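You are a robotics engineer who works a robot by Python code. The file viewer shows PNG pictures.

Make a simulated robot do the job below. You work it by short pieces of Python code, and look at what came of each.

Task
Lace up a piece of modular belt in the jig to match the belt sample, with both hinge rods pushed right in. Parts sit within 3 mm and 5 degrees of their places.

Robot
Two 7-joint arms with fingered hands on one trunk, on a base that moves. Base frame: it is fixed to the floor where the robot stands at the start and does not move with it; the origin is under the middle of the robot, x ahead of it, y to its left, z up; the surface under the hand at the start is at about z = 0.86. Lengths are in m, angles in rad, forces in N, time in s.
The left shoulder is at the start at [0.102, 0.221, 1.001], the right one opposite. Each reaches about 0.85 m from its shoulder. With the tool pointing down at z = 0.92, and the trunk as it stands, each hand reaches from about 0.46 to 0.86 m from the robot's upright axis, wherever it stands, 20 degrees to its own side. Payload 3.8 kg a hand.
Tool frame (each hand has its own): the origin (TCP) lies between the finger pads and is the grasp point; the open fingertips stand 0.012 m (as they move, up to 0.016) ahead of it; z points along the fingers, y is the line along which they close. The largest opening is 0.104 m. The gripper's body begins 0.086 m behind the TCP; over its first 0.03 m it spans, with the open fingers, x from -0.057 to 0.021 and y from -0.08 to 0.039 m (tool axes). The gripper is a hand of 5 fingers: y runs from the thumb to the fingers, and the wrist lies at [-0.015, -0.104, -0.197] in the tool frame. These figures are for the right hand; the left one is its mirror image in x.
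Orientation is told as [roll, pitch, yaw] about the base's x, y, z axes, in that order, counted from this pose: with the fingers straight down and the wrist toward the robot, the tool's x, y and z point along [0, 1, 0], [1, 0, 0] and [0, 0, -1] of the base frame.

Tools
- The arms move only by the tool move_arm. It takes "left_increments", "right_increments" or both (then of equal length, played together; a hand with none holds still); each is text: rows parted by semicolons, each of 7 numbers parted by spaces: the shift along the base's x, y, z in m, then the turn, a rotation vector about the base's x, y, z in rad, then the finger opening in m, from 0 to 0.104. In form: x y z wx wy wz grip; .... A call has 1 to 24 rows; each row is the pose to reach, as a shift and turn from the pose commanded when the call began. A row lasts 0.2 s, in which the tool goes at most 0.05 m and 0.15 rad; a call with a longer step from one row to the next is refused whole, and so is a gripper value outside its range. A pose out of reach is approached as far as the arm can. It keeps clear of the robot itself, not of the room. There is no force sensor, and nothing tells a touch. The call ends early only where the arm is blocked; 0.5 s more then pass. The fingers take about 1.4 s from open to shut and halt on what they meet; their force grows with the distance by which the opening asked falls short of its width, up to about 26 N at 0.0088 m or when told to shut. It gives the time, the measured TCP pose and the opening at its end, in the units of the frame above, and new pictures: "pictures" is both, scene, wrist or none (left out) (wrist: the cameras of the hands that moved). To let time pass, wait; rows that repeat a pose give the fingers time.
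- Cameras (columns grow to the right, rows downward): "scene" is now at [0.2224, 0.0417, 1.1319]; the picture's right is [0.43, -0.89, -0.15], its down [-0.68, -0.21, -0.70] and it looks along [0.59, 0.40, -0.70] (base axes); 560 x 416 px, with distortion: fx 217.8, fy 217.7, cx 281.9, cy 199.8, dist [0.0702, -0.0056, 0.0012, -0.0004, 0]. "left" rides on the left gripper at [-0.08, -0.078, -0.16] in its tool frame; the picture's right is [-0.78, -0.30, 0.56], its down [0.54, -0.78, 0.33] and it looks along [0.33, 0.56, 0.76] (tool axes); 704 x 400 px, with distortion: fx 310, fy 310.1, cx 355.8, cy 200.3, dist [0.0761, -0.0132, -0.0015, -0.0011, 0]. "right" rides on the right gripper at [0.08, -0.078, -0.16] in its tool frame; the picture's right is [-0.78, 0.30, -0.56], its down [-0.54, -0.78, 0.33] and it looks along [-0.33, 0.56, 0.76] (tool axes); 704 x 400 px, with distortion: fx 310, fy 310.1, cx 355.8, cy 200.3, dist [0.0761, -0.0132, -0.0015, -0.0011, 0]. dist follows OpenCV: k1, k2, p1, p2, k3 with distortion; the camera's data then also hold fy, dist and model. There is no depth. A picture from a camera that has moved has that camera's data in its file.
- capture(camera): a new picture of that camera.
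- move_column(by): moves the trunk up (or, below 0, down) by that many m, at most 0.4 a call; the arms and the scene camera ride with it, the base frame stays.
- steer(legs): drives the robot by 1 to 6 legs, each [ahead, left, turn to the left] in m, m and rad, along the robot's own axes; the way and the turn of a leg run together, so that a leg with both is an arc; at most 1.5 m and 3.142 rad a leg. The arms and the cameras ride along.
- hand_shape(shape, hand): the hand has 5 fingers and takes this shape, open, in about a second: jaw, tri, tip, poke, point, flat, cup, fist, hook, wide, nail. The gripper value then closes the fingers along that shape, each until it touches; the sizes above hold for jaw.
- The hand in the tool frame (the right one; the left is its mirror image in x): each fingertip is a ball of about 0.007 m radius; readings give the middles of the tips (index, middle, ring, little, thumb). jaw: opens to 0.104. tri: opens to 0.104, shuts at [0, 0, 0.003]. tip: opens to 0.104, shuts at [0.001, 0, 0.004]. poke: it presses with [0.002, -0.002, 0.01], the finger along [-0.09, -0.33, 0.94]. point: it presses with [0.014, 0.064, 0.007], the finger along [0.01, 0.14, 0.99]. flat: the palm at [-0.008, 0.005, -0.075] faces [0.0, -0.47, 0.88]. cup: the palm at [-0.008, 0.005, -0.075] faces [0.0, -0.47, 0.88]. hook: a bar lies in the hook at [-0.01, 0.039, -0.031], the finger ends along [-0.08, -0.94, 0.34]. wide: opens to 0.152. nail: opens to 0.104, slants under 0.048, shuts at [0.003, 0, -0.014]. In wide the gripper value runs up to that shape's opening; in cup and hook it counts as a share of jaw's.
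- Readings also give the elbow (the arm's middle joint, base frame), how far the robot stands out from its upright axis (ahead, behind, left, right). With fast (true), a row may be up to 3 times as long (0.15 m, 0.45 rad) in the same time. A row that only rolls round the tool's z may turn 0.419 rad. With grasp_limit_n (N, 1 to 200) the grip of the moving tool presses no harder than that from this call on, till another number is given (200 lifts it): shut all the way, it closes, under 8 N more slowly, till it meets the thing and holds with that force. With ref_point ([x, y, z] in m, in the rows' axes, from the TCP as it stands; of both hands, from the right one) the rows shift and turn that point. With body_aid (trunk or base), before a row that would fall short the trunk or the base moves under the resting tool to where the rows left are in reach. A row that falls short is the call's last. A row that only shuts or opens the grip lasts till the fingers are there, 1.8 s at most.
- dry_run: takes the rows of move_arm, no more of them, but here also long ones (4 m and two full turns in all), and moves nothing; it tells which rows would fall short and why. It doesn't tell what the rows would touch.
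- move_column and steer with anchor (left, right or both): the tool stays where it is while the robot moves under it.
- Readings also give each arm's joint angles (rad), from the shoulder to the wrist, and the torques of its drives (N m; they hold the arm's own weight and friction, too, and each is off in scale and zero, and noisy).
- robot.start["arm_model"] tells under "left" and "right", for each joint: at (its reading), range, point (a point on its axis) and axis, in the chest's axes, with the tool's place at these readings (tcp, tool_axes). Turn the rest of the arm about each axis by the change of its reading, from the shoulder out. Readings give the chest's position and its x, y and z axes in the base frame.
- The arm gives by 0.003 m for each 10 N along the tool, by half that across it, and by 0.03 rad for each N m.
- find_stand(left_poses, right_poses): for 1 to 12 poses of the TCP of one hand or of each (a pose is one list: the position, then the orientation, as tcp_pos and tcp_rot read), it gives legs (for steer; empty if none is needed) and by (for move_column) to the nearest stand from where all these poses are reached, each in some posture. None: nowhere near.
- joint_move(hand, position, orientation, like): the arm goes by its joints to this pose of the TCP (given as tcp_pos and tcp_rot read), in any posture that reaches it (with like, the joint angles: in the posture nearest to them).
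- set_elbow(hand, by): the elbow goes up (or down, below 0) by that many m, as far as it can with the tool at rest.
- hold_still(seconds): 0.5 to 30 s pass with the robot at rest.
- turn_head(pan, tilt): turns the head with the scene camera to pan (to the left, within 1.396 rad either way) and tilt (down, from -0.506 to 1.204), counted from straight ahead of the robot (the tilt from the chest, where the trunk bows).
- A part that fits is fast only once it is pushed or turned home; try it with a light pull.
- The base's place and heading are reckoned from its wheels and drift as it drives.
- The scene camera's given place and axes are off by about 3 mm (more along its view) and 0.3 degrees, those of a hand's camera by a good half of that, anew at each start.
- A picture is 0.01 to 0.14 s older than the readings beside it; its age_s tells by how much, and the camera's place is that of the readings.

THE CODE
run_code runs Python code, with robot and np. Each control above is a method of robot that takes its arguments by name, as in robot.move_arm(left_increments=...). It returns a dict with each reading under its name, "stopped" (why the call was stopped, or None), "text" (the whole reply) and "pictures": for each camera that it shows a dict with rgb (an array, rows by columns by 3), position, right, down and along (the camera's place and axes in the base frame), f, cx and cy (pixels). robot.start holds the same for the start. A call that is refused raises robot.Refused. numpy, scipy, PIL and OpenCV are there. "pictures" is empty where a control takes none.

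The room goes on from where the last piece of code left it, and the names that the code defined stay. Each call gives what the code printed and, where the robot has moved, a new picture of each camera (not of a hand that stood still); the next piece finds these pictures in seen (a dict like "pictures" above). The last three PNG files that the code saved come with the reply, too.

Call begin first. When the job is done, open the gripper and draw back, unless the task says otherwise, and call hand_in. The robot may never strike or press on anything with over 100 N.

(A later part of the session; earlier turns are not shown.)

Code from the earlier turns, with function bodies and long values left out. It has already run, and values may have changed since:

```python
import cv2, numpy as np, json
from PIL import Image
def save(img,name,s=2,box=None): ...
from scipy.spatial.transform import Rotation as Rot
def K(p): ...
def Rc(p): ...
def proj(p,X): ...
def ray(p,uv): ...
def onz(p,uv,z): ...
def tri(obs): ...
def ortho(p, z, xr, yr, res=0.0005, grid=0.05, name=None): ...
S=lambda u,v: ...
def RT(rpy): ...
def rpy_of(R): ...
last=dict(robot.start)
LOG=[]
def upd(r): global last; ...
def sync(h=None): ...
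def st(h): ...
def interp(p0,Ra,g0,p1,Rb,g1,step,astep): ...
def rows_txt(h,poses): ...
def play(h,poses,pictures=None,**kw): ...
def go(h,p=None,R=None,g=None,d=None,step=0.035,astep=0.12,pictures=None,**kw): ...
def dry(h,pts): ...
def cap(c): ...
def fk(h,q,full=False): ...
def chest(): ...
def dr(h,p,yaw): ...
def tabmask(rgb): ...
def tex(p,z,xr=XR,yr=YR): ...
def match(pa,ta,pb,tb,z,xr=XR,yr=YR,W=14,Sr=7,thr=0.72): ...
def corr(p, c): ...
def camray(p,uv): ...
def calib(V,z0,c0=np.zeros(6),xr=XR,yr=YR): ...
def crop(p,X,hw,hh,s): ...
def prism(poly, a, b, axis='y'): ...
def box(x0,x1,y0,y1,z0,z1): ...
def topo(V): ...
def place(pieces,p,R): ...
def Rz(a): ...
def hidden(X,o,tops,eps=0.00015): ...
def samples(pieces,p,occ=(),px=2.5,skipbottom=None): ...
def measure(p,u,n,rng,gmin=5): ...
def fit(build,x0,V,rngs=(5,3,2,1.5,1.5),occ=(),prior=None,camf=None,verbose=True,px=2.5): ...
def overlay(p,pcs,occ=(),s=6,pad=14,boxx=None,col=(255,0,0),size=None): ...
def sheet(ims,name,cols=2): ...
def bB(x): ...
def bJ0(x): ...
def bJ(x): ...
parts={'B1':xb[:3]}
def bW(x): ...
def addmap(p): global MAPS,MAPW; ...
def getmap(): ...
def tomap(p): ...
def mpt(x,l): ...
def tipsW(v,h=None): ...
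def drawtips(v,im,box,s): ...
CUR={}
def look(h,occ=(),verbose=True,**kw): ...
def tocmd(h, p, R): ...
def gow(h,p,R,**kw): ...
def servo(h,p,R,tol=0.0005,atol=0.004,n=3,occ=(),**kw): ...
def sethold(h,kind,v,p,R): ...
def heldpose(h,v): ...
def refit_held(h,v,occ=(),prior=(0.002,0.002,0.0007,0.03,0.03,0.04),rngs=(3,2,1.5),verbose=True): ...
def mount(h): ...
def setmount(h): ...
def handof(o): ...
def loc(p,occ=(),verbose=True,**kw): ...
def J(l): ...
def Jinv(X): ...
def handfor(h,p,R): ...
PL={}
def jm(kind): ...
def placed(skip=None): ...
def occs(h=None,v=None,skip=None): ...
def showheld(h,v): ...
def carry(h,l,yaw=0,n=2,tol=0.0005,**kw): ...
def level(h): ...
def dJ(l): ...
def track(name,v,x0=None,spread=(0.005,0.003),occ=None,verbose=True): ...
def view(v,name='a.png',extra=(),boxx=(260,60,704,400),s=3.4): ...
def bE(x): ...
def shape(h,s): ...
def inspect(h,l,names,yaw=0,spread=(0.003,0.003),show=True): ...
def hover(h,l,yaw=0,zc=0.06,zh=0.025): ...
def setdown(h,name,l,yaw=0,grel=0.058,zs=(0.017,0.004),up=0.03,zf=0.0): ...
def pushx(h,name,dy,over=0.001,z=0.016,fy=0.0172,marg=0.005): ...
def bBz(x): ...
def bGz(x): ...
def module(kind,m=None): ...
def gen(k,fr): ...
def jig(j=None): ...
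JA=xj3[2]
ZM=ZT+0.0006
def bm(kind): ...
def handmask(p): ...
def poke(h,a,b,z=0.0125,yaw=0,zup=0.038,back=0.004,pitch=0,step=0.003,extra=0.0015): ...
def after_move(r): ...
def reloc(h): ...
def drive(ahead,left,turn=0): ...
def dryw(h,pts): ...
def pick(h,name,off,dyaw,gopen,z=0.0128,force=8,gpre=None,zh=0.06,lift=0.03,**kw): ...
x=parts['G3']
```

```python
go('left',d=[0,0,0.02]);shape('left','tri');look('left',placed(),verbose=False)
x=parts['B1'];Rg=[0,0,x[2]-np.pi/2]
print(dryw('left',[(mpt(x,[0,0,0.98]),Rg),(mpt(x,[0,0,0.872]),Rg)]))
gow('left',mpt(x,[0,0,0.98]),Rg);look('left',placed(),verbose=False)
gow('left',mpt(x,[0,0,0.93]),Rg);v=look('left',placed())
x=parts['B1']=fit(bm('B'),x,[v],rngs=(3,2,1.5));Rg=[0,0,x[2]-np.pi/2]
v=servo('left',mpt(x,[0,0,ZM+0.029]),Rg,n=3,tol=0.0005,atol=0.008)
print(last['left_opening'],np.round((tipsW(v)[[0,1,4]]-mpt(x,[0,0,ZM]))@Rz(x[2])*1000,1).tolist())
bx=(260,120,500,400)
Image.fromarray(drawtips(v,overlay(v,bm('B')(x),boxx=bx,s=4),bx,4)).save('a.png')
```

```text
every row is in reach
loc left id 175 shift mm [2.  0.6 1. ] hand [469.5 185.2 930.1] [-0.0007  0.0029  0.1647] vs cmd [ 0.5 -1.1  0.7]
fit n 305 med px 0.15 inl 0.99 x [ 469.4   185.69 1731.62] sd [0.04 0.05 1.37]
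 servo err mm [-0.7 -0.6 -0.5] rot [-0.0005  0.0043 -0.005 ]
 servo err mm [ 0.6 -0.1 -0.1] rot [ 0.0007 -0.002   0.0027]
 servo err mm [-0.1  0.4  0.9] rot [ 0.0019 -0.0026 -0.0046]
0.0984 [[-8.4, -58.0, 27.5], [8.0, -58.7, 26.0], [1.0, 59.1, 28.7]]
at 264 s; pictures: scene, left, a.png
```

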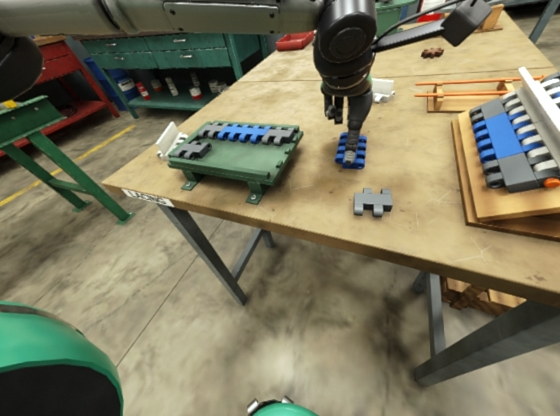

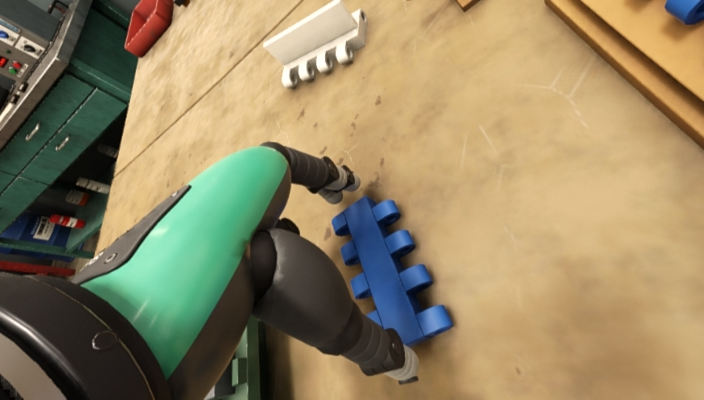

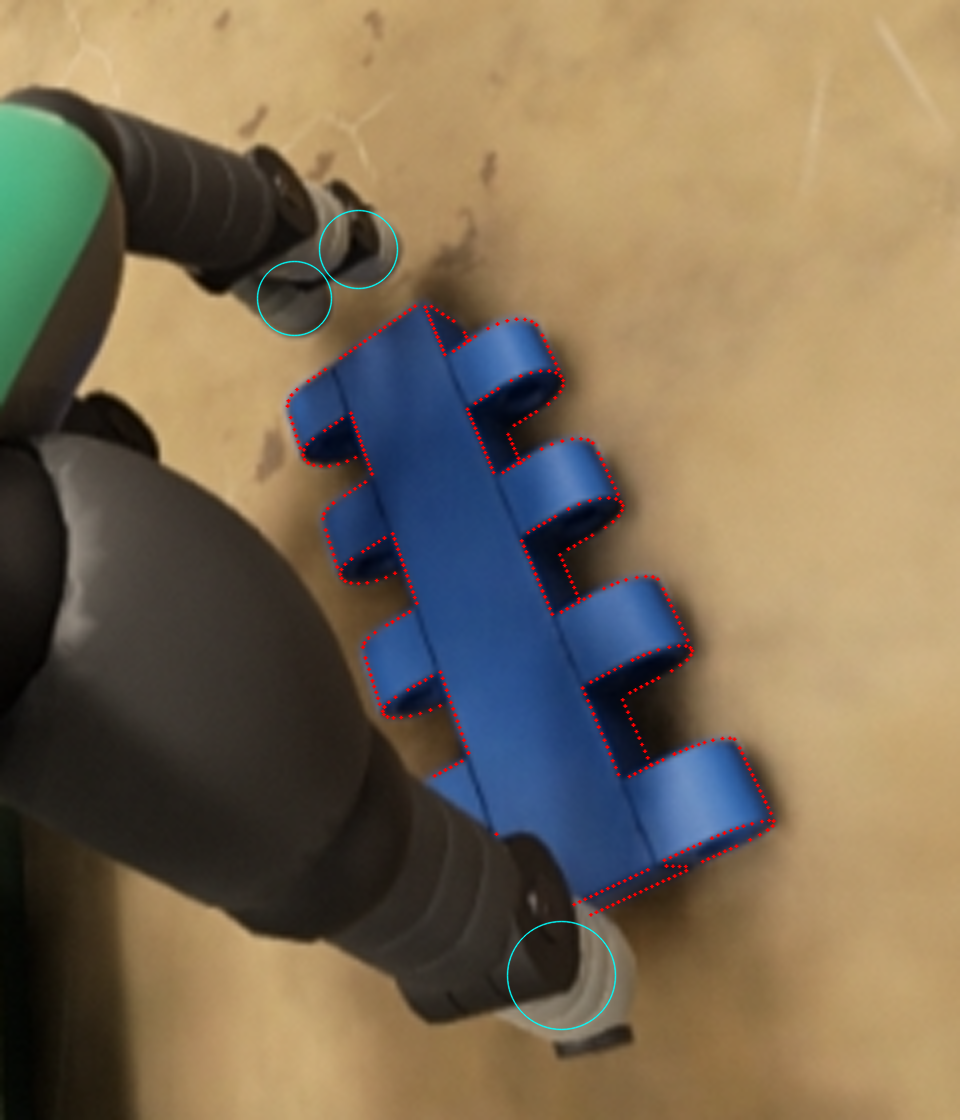

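```python
go('left',g=0.104);look('left',verbose=False)
for z in(0.021,0.0133):
    v=servo('left',mpt(x,[0,0,ZM+z]),Rg,n=1,step=0.003)
    xg=fit(bm('B'),x,[v],rngs=(3,2,1.5))
    print(last['left_opening'],np.round((tipsW(v)[[0,1,4]]-mpt(xg,[0,0,ZM]))@Rz(xg[2])*1000,1).tolist())
    if abs(v['hp'][2]-ZM-z)>0.002: break
Image.fromarray(drawtips(v,overlay(v,bm('B')(xg),boxx=bx,s=4),bx,4)).save('a.png')
```

```text
servo err mm [-0.5  0.6  0.3] rot [-0.0025  0.0059  0.005 ]
fit n 259 med px 0.17 inl 0.98 x [ 469.42  185.83 1729.7 ] sd [0.04 0.05 1.5 ]
0.0984 [[-7.7, -57.6, 18.4], [8.7, -58.2, 16.8], [0.4, 59.6, 20.6]]
 servo err mm [ 0.2  0.1 -0.3] rot [ 0.002 -0.003 -0.004]
fit n 238 med px 0.14 inl 0.96 x [ 469.09  185.6  1729.62] sd [0.04 0.05 1.52]
0.0985 [[-8.8, -59.4, 10.2], [7.8, -59.3, 9.1], [0.5, 58.5, 11.8]]
at 267 s; pictures: scene, left, a.png
```

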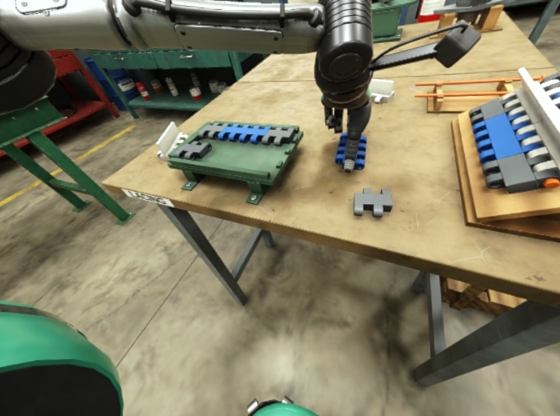

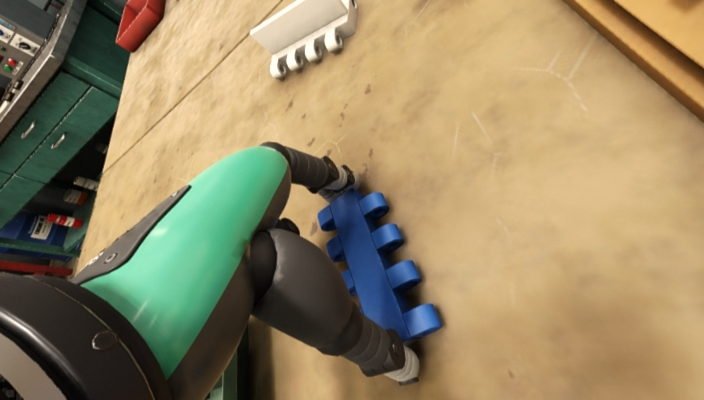

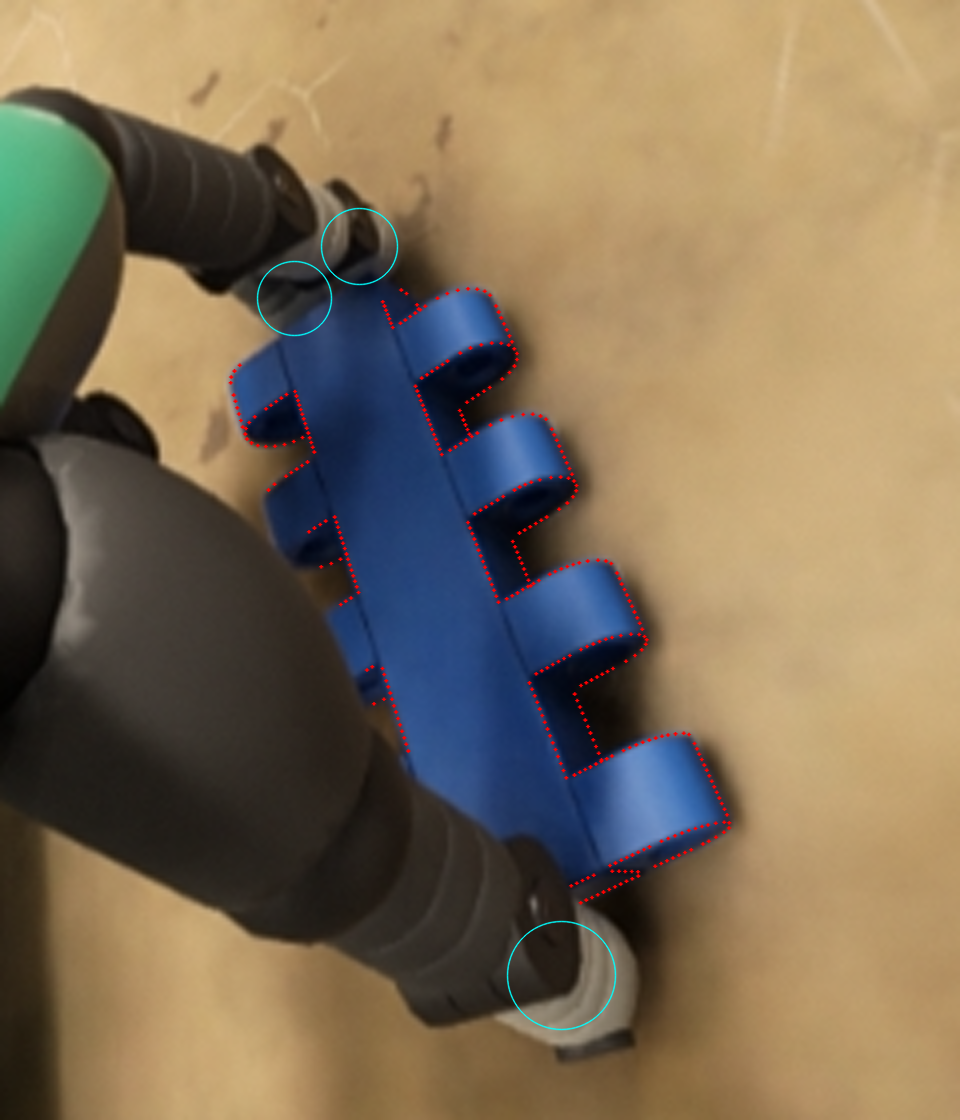

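```python
go('left',d=[0,0,-0.0012]);go('left',g=0.0,grasp_limit_n=8);v=look('left')
xg=fit(bm('B'),xg,[v],rngs=(3,2,1.5))
print(last['left_opening'],np.round((tipsW(v)[[0,1,4]]-mpt(xg,[0,0,ZM]))@Rz(xg[2])*1000,1).tolist())
sethold('left','B',v,mpt(xg,[0,0,ZM]),Rz(xg[2]))
go('left',d=[0,0,0.012],step=0.004);v=look('left',verbose=False)
p,R=refit_held('left',v,prior=(0.002,0.002,0.001,0.03,0.03,0.04));print('held z',p[2]-ZM,'rot',Rot.from_matrix(R).as_euler('xyz'))
Image.fromarray(overlay(v,place(module('B'),p,R),boxx=bx,s=4)).save('a.png')
```

```text
loc left id 182 shift mm [ 1.9  0.4 -0.5] hand [469.7 185.5 872.6] [ 0.0006 -0.0011  0.1568] vs cmd [ 0.1 -1.   2.1]
fit n 232 med px 0.16 inl 0.96 x [ 471.03  185.92 1724.17] sd [0.05 0.06 1.67]
0.0955 [[-8.8, -57.5, 9.8], [8.1, -56.1, 8.6], [-0.3, 58.1, 11.1]]
fit n 289 med px 0.14 inl 0.98 x [-0.63 -0.15 -0.02 -6.25 -2.51  7.3 ] sd [0.1  0.12 0.24 3.67 4.97 1.64]
held z 0.010875875272783664 rot [-0.0082 -0.0027  1.7315]
at 270 s; pictures: scene, left, a.png
```

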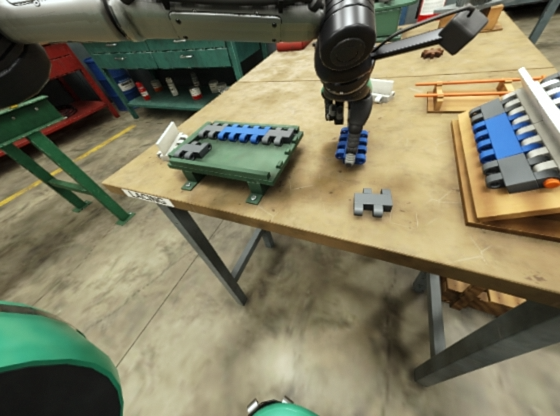

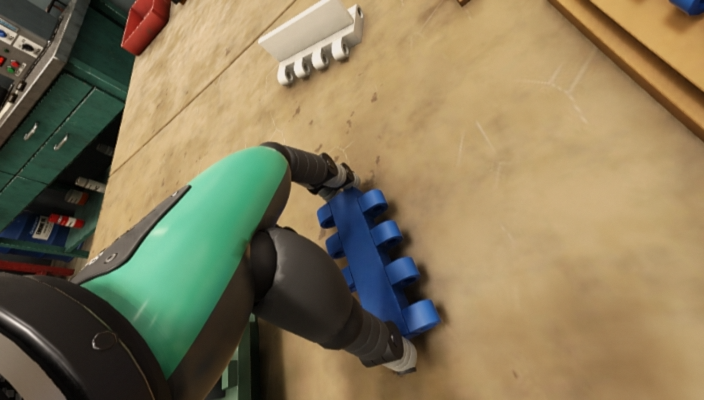

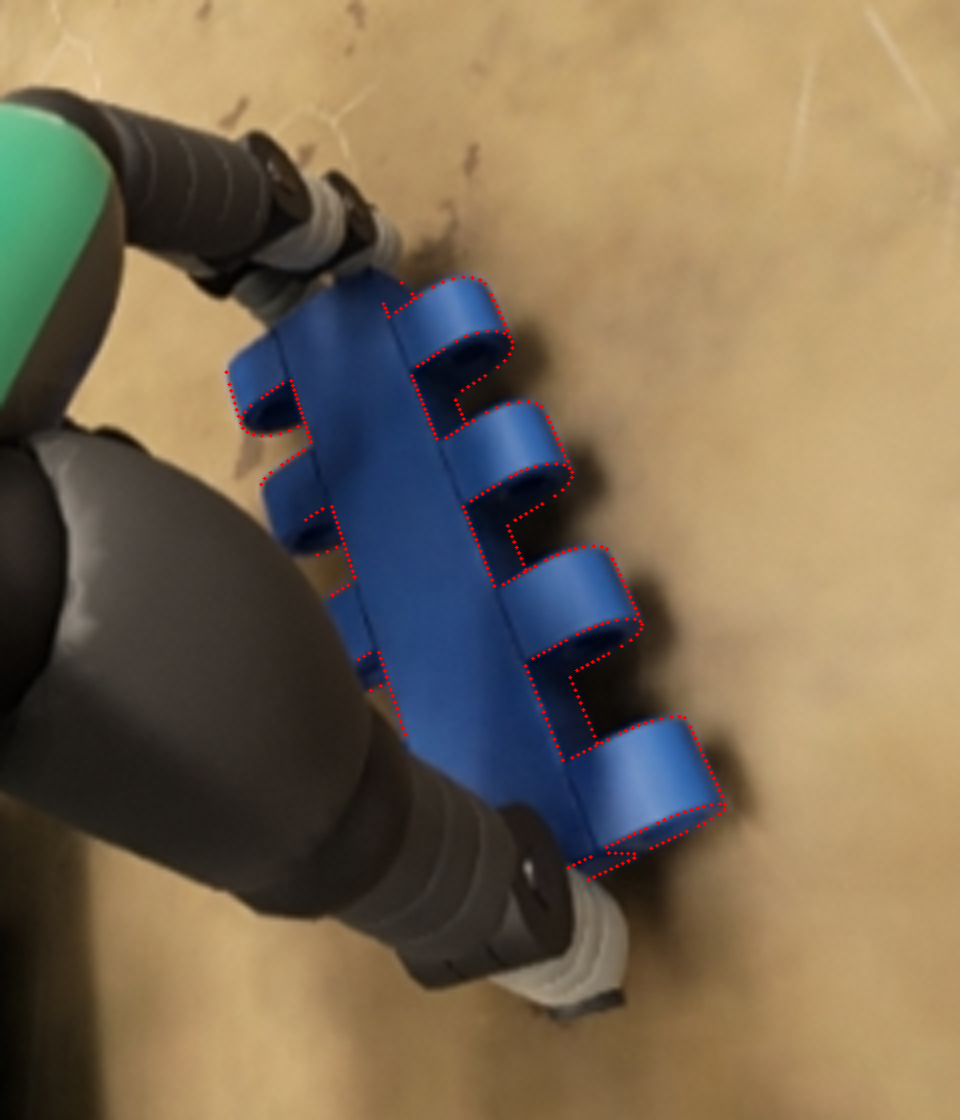

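```python
v=hover('left',[-0.0366,-0.024],zc=0.05)
v=setdown('left','B1',[-0.0366,-0.024],grel=0.104,zs=(0.015,0.004),zf=-0.0003)
```

```text
held at [-37.  -24.   24.5] rot [-0.     0.    -0.004]
fit n 294 med px 0.15 inl 0.97 x [ 0.46  0.35 -0.12 11.08 -7.28 -3.62] sd [0.1  0.12 0.25 3.43 4.77 1.47]
 held at [-36.5 -23.6  24.4] rot [ 0.011 -0.007 -0.008]
 held at [-36.7 -24.2  15.1] rot [-0.002  0.002  0.005]
 held at [-36.8 -23.6   4.1] rot [-0.002  0.002 -0.004]
 held at [-36.2 -23.6   0.8] rot [ 0.003 -0.006 -0.004]
 held at [-36.2 -23.6   0.8] rot [ 0.003 -0.006 -0.004]
B1 fit n 341 med px 0.15 inl 0.96 x [-36.43 -23.15   7.85] sd [0.05 0.04 1.32]
at 282 s; pictures: scene, left, a.png
```

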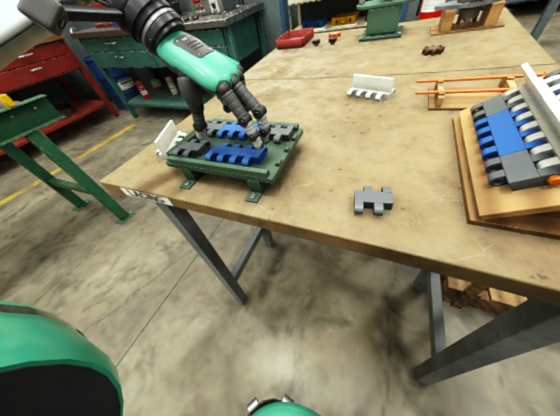

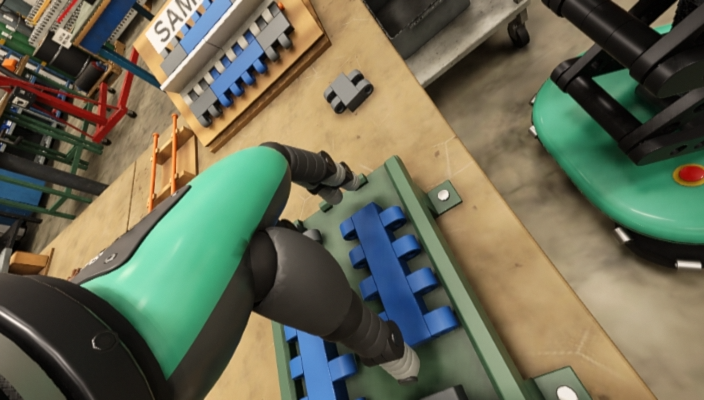

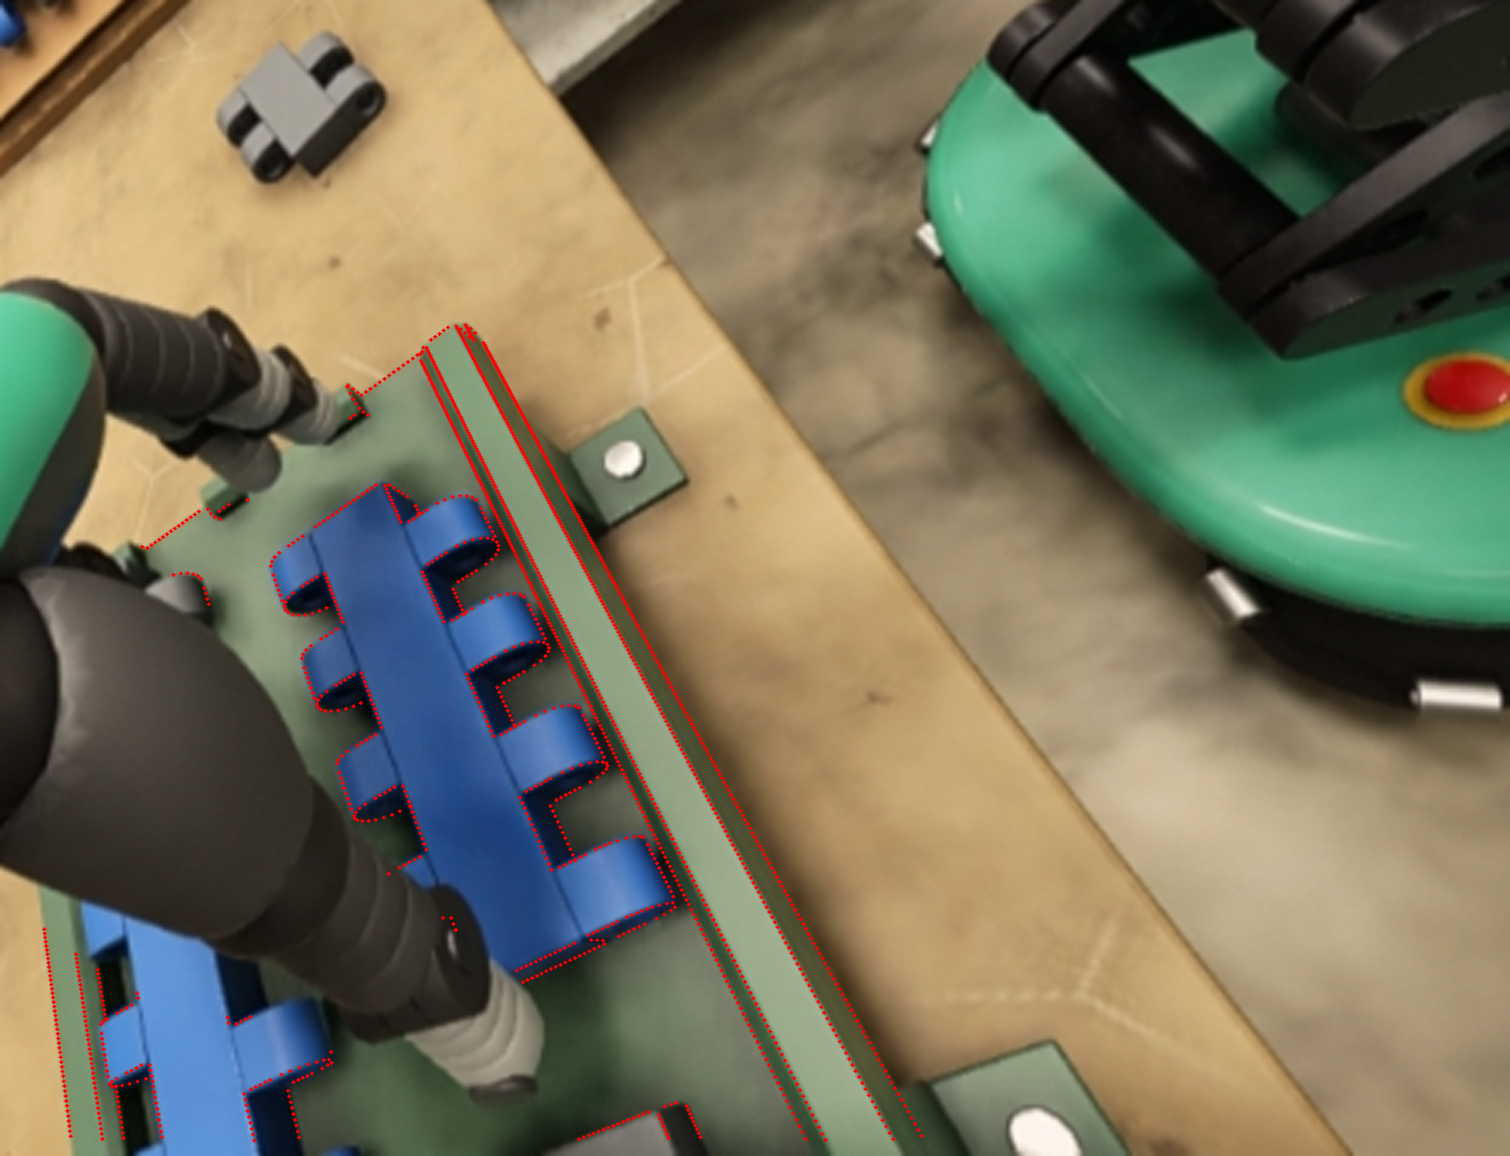

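```python
go('left',d=[0,0,0.01]);shape('left','poke');look('left',placed(),verbose=False)
yw=-np.pi/2
poke('left',[-0.0358,-0.085],[-0.0358,-0.0548],yaw=yw,step=0.004)
PL['B1']=np.array([-0.037,0.0015,0])
v=inspect('left',[-0.02,0.0,0.07],['B1','G3'],yaw=yw+0.3,show=False)
poke('left',[0.001,0.0065],[-0.0066,0.0065],yaw=yw,back=0.003)
poke('left',[0.001,0.0815],[-0.0066,0.0815],yaw=yw,back=0.003)
PL['B1'][0]=-0.0385;PL['G3'][0]=-0.0385
v=inspect('left',[-0.02,0.03,0.07],['B1','G3'],yaw=yw+0.3)
```

```text
servo err mm [-0.2 -0.5  0.1] rot [-0.0016 -0.0037 -0.0032]
lag -0.2 tip nominal [-35.5 -54.6   9.9] read [-35.5 -54.7  10.4] aim [-35.8 -54.8]
B1 fit n 376 med px 0.18 inl 0.96 x [-36.46   1.37  15.64] sd [0.04 0.04 1.21]
G3 fit n 133 med px 0.22 inl 0.96 x [-37.02  77.36   0.28] sd [0.08 0.06 3.07]
 servo err mm [ 0.6 -0.1 -0.5] rot [-0.0036 -0.0024 -0.0068]
lag 0.4 tip nominal [-6.2  6.8  9.6] read [-6.6  8.   9.6] aim [-6.6  6.5]
 servo err mm [-0.  -0.5 -0.3] rot [ 0.0016  0.0035 -0.004 ]
lag 0.5 tip nominal [-6.9 81.1 10.1] read [-6.9 81.7 10.2] aim [-6.6 81.5]
B1 fit n 327 med px 0.14 inl 0.96 x [-38.64   0.66  -0.48] sd [0.05 0.04 1.35]
G3 fit n 216 med px 0.20 inl 0.88 x [-38.52  76.42 -12.89] sd [0.05 0.04 2.09]
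at 304 s; pictures: scene, left, a.png
```

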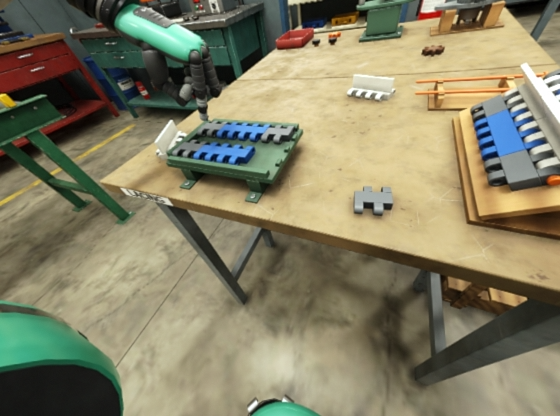

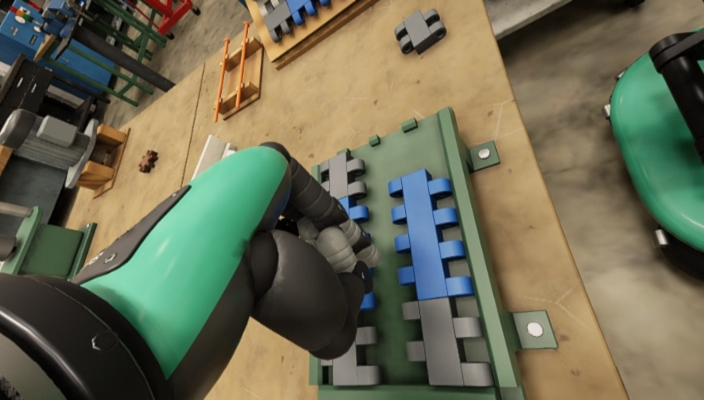

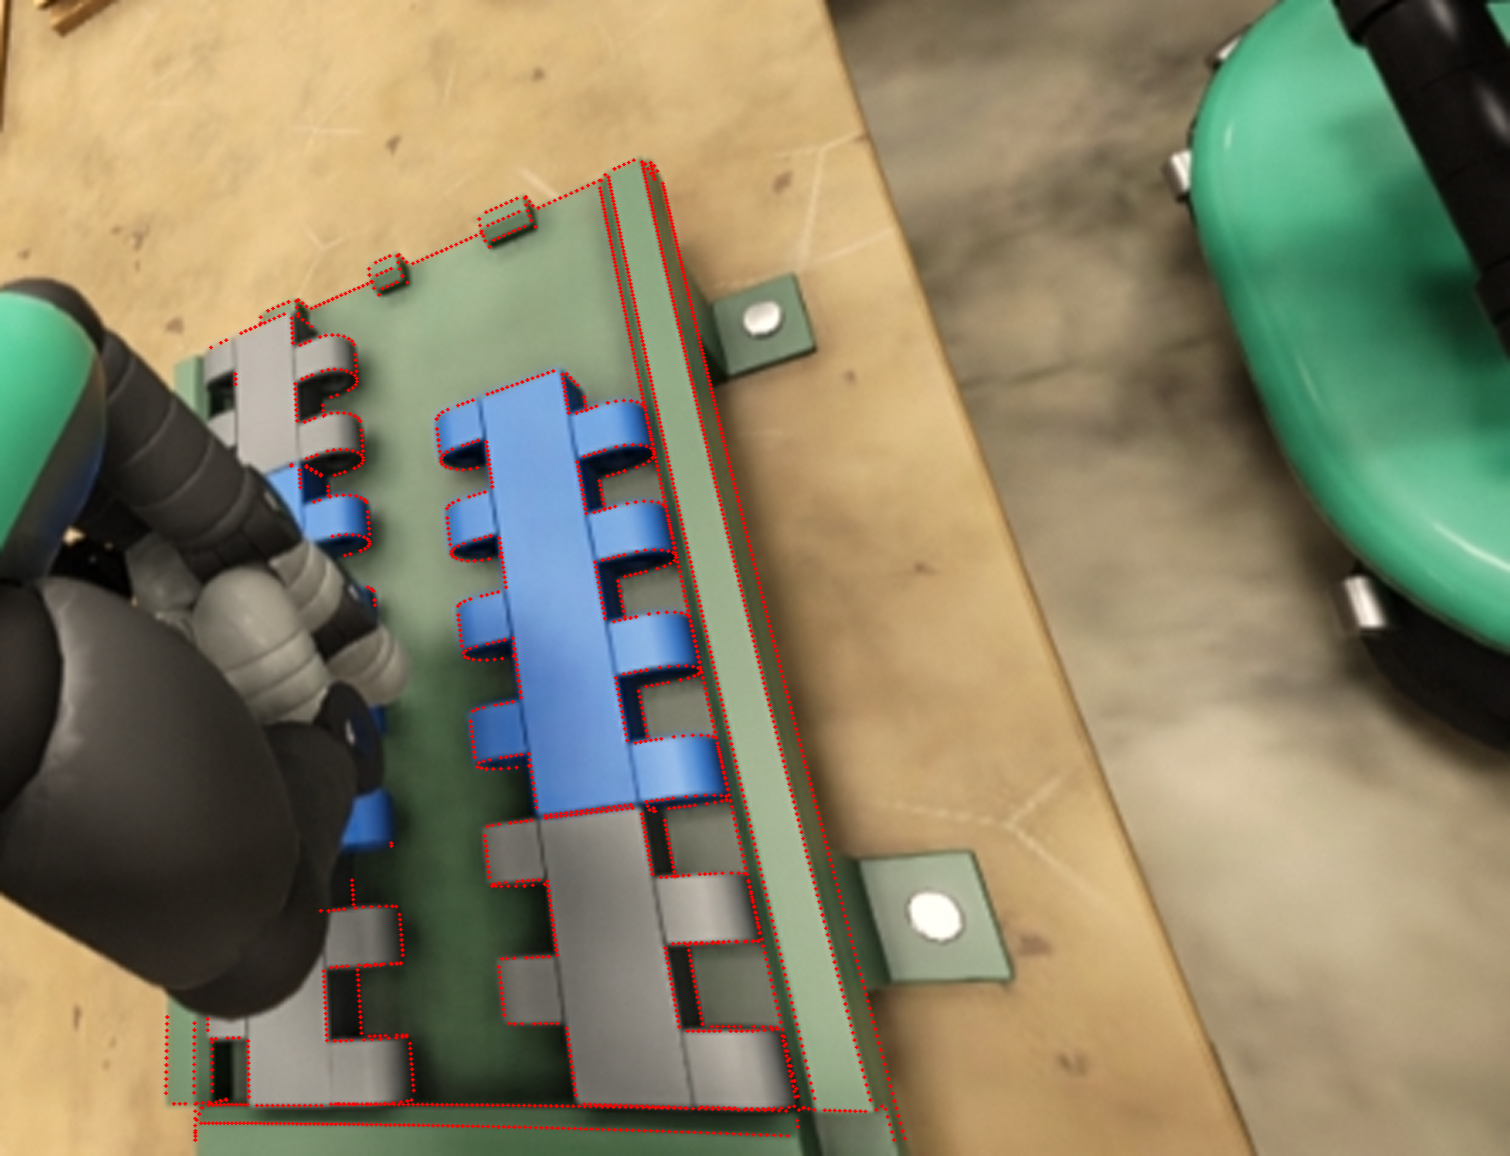

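```python
poke('left',[-0.0378,-0.061],[-0.0378,-0.0546],yaw=yw)
v=inspect('left',[-0.02,-0.02,0.07],['B1'],yaw=yw+0.5,show=False)
go('left',d=[0,0,0.02]);shape('left','tip');look('left',placed(),verbose=False)
x=parts['G1'];og=[0.0077,-0.021]
print(dryw('left',[(mpt(x,og+[0.98]),[0,0,x[2]]),(mpt(x,og+[0.872]),[0,0,x[2]])]))
print(dryw('left',[(J([-0.025,-0.096,0.08]),[0,0,JA]),(J([-0.025,-0.096,0.012]),[0,0,JA])]))
```

```text
servo err mm [0.3 0.1 0.4] rot [-0.0014  0.0032  0.0043]
lag -0.1 tip nominal [-36.9 -54.5   9.7] read [-37.  -54.4  10.5] aim [-37.8 -54.6]
B1 fit n 341 med px 0.19 inl 0.92 x [-38.58   1.47   0.22] sd [0.05 0.04 1.34]
left hand would fall short: row 1, 2 (row 1: joint 2 at its end (1 is at the shoulder); short by 0.005 m and 0.017 rad; another posture of the arm reaches the last pose; with body_aid the robot looks for a place from which the rows are in reach)
every row is in reach
at 312 s; pictures: scene, left
```

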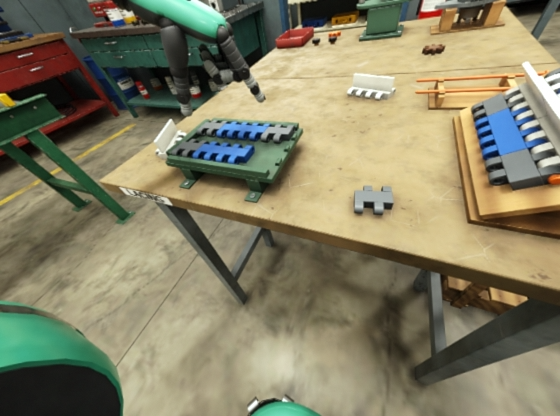

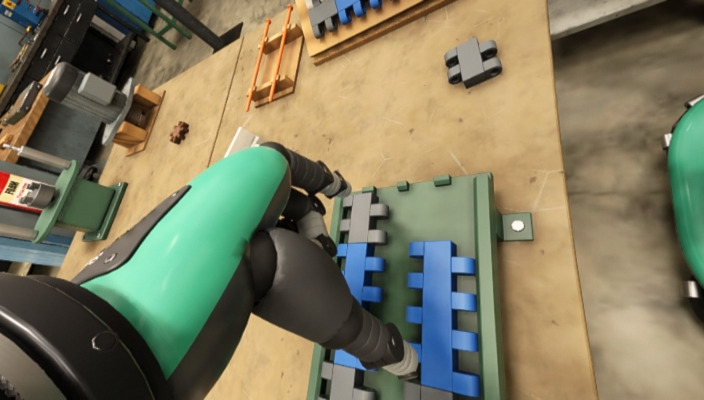

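```python
s=tomap(cap('right'));save(s['rgb'],'a.png',2)
p=tomap(LOG[CUR['left']['id']])
ortho(s,0.15,(-0.5,0.8),(-1.0,0.5),0.0015,0.1,name='b.png')
pp=[q for q in LOG if q['cam']=='left'][-22:]
best=max(pp,key=lambda q:-q['along'][1]-q['along'][0])
ortho(tomap(best),0.15,(-0.5,0.8),(-1.0,0.5),0.0015,0.1,name='c.png')
print(last['robot x, y, heading'],last['stands out'])
```

```text
[-0.132, 0.0743, 0.002] [0.557, 0.382, 0.567, 0.499]
at 312 s; pictures: a.png, b.png, c.png
```

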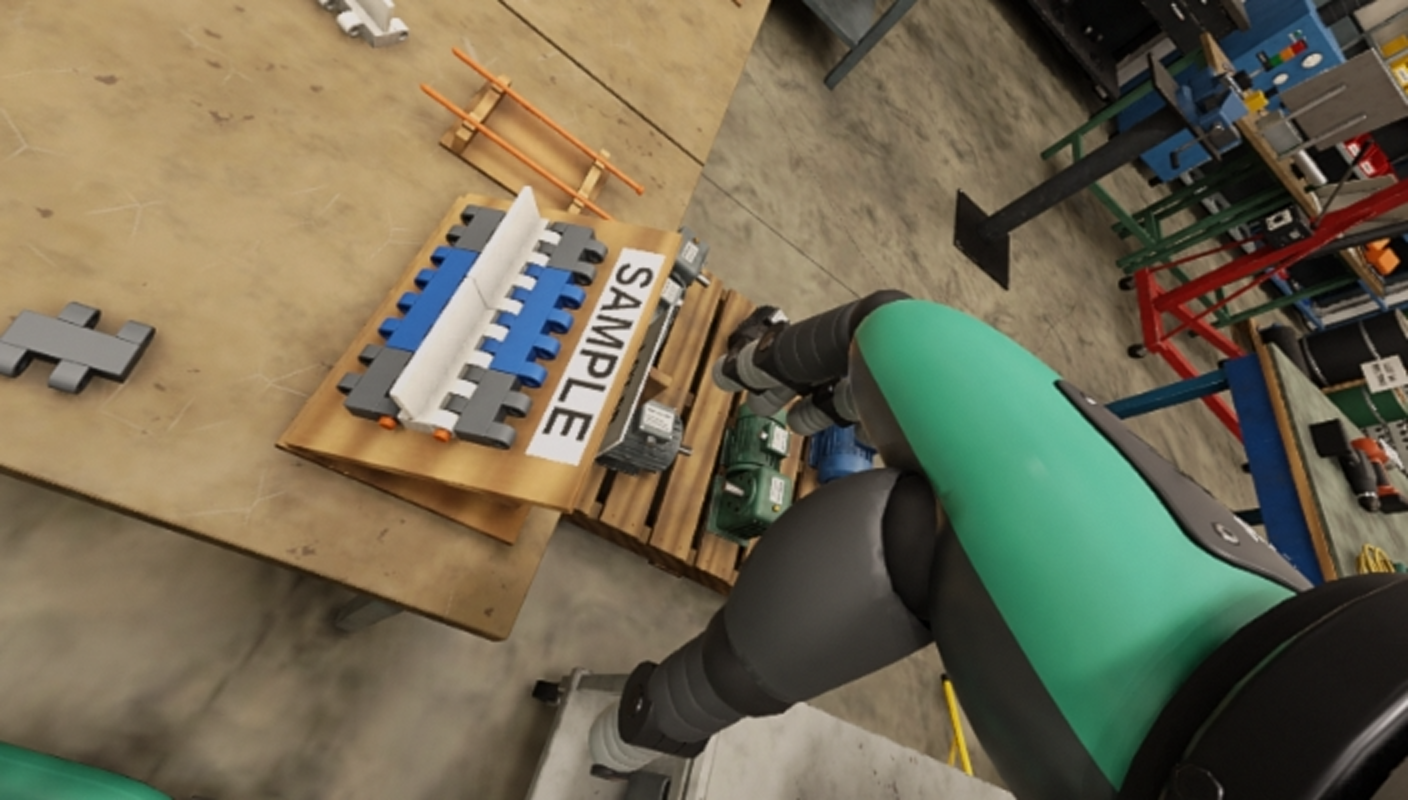

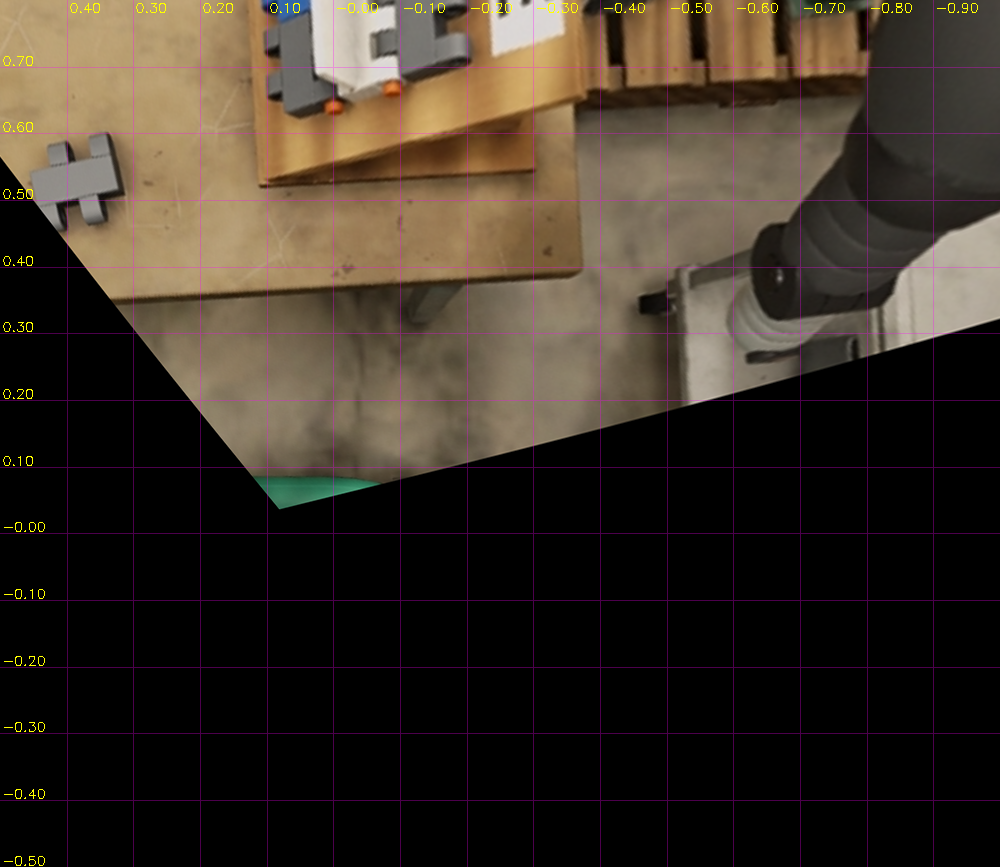

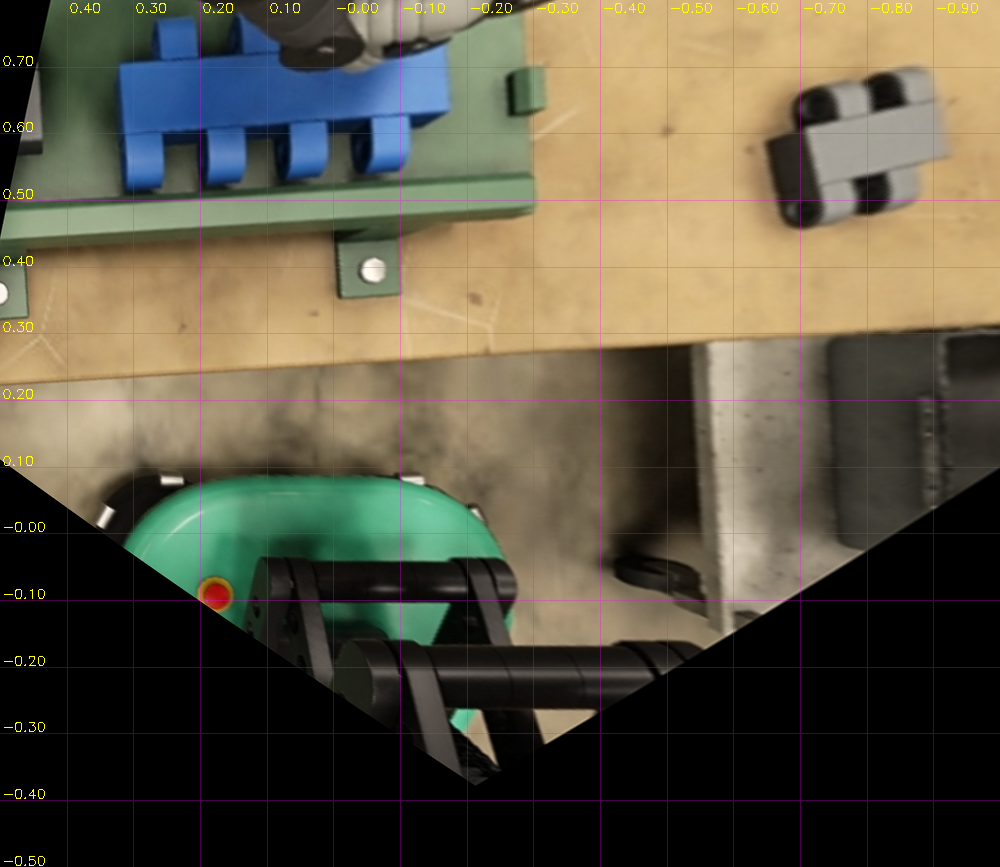

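```python
for dx,dy in((0,-0.07),(-0.03,-0.07),(-0.05,-0.07),(-0.05,0)):
    s=np.array([-dx,-dy,0])
    print(dx,dy,dryw('left',[(mpt(x,og+[0.98])+s,[0,0,x[2]]),(mpt(x,og+[0.872])+s,[0,0,x[2]]),(mpt(x,og+[0.97])+s,[0,0,x[2]]),(J([-0.025,-0.096,0.08])+s,[0,0,JA]),(J([-0.025,-0.096,0.012])+s,[0,0,JA])]))
```

```text
0 -0.07 every row is in reach
-0.03 -0.07 every row is in reach
-0.05 -0.07 every row is in reach
-0.05 0 left hand would fall short: row 1, 2, 3 (row 1: joint 2 at its end (1 is at the shoulder); short by 0.014 m and 0.07 rad; another posture of the arm reaches the last pose; with body_aid the robot looks for a place from which the rows are in reach)
at 312 s; pictures: scene
```

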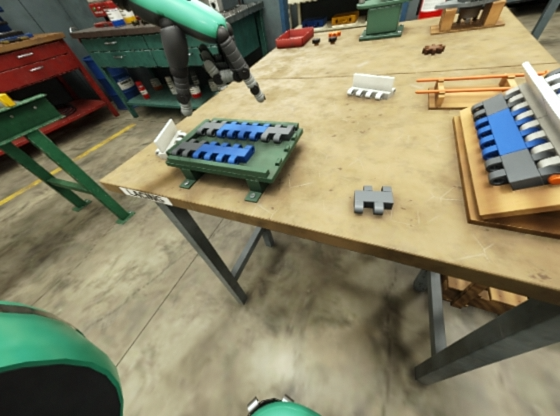

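```python
gow('left',[0.44,0.30,1.0],[0,0,0])
drive(-0.01,-0.075);v=reloc('left');addmap(v)
R=RT([0,0,x[2]])
gow('left',mpt(x,og+[0.99]),R,g=0.052);v=look('left',placed())
gow('left',mpt(x,og+[0.92]),R);v=look('left',placed())
x=parts['G1']=fit(bm('G'),x,[v],rngs=(3,2,1.5));R=RT([0,0,x[2]])
v=servo('left',mpt(x,og+[ZM+0.031]),R,n=3,tol=0.0006,atol=0.01)
print(last['left_opening'],np.round((tipsW(v)[[0,4]]-mpt(x,[0,0,ZM]))@Rz(x[2])*1000,1).tolist())
bx=(260,140,480,380)
Image.fromarray(drawtips(v,overlay(v,bm('G')(x),boxx=bx,s=4),bx,4)).save('a.png')
```

```text
base [-0.1443, -0.006, 0.003] chest [-0.0754, -0.0018, 1.0043] travel [-0.092, 0.364]
 reloc shift [ 1.4 -0.1 -0.1] yaw 0.0039
 reloc shift [0.  0.1 0. ] yaw -0.0000
 reloc shift [-0.1  0.  -0.1] yaw -0.0001
GOFF [ 0.0021 -0.0027  0.    ] -0.0007605870266431885
loc left id 215 shift mm [0.1 0.1 0.2] hand [ 429.5  226.1 1000.3] [-0.001   0.0007  0.0043] vs cmd [ 1.4  0.9 -0.1]
loc left id 216 shift mm [ 0.4  1.1 -0.7] hand [354.7 104.6 990.7] [-0.     -0.0004  0.2114] vs cmd [ 0.4 -0.3  0.7]
loc left id 217 shift mm [ 0.1  1.4 -0.6] hand [357.1 106.  920.1] [-0.0009  0.0022  0.2099] vs cmd [ 1.8 -0.1  0.7]
fit n 114 med px 0.22 inl 0.95 x [343.86 124.61 214.46] sd [0.12 0.08 3.66]
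 servo err mm [-0.2  0.1 -0.4] rot [-0.001   0.0015 -0.0044]
0.051 [[40.6, -21.3, 27.0], [-26.4, -20.7, 28.2]]
at 319 s; pictures: scene, right, left, a.png
```

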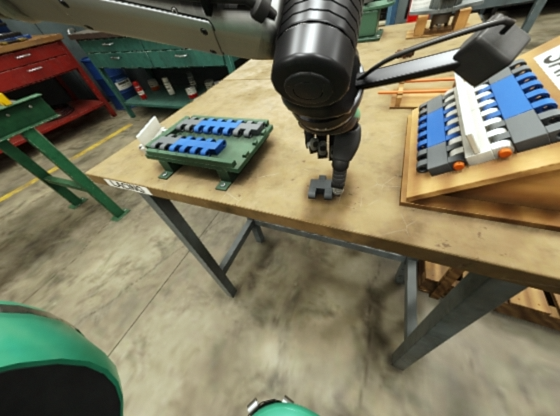

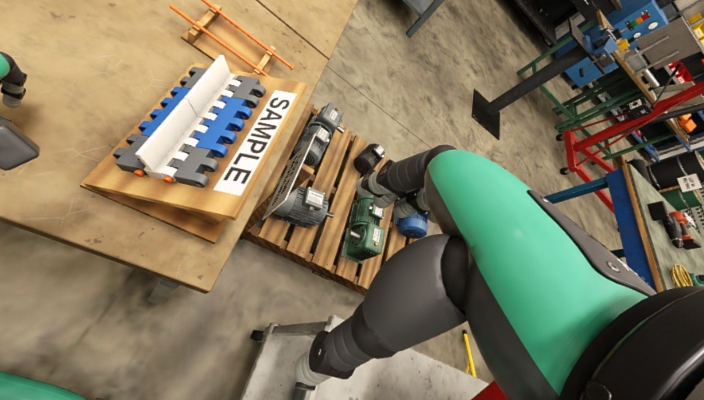

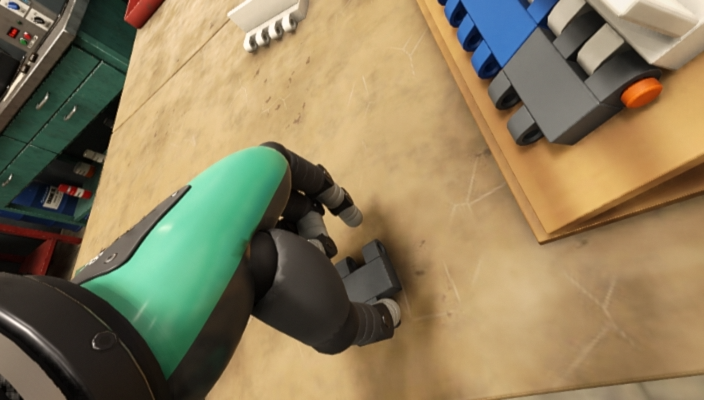

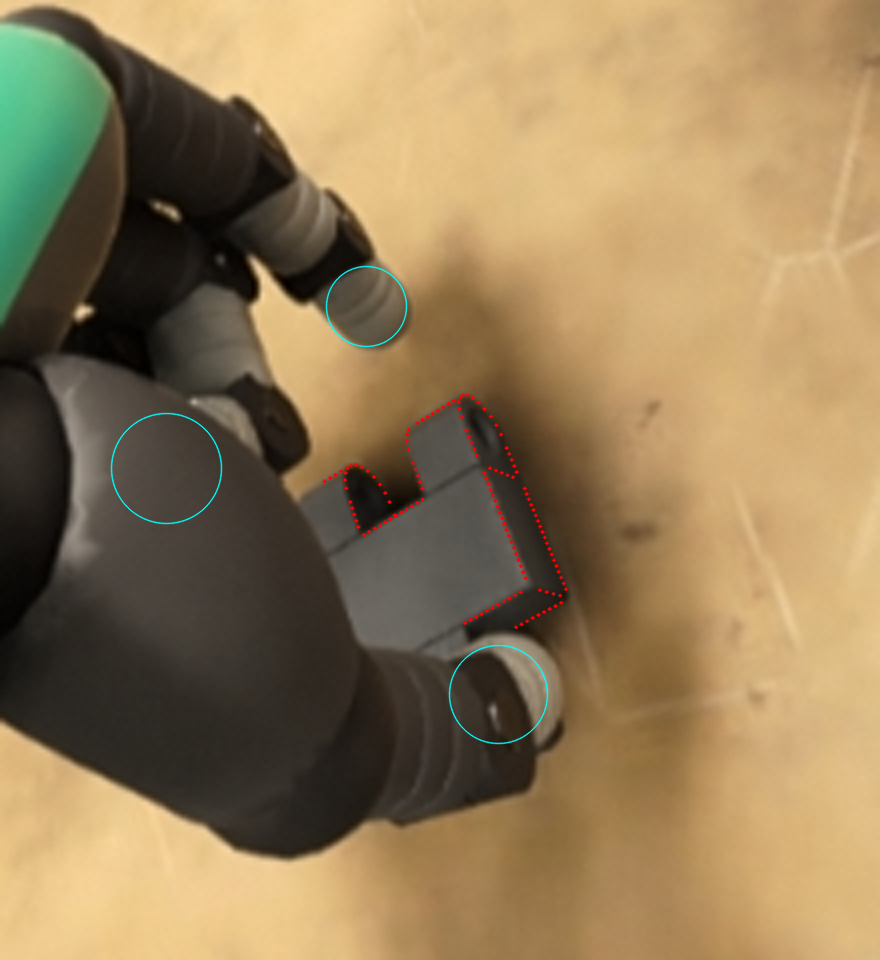

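```python
v=servo('left',mpt(x,og+[ZM+0.0138]),R,n=2,tol=0.0008,atol=0.01,step=0.005)
go('left',g=0.044);go('left',g=0.0,grasp_limit_n=10);v=look('left')
xg=fit(bm('G'),x,[v],rngs=(4,2,1.5),prior=(0.003,0.003,0.05))
print(last['left_opening'],np.round((tipsW(v)[[0,4]]-mpt(xg,[0,0,ZM]))@Rz(xg[2])*1000,1).tolist())
sethold('left','G',v,mpt(xg,[0,0,ZM]),Rz(xg[2]))
i1=overlay(v,bm('G')(xg),boxx=bx,s=3.6)
go('left',d=[0,0,0.008],step=0.003);upd(robot.hold_still(seconds=2));v=look('left',verbose=False)
p,Rm=refit_held('left',v,prior=(0.002,0.002,0.002,0.1,0.05,0.05));print('held z',p[2]-ZM,'rot',Rot.from_matrix(Rm).as_euler('xyz'))
sheet([i1,overlay(v,place(module('G'),p,Rm),boxx=bx,s=3.6)],'a.png')
```

```text
servo err mm [-0.4  0.6  0.7] rot [ 0.0033 -0.0066  0.0037]
loc left id 220 shift mm [1.  1.  0.5] hand [355.8 106.3 873.9] [ 0.0019 -0.007   0.2182] vs cmd [1.5 0.5 0.6]
fit n 48 med px 0.15 inl 0.85 x [344.11 124.75 238.69] sd [ 0.2   0.12 10.33]
0.0314 [[30.2, -20.8, 9.9], [-16.7, -19.8, 10.7]]
fit n 59 med px 0.07 inl 0.95 x [-0.05  0.11 -0.16 -1.89 30.14  2.18] sd [ 0.74  0.68  1.46 11.51 28.16 13.28]
held z 0.007671297656667964 rot [-0.0019  0.0304  0.2408]
at 326 s; pictures: scene, left, a.png
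```

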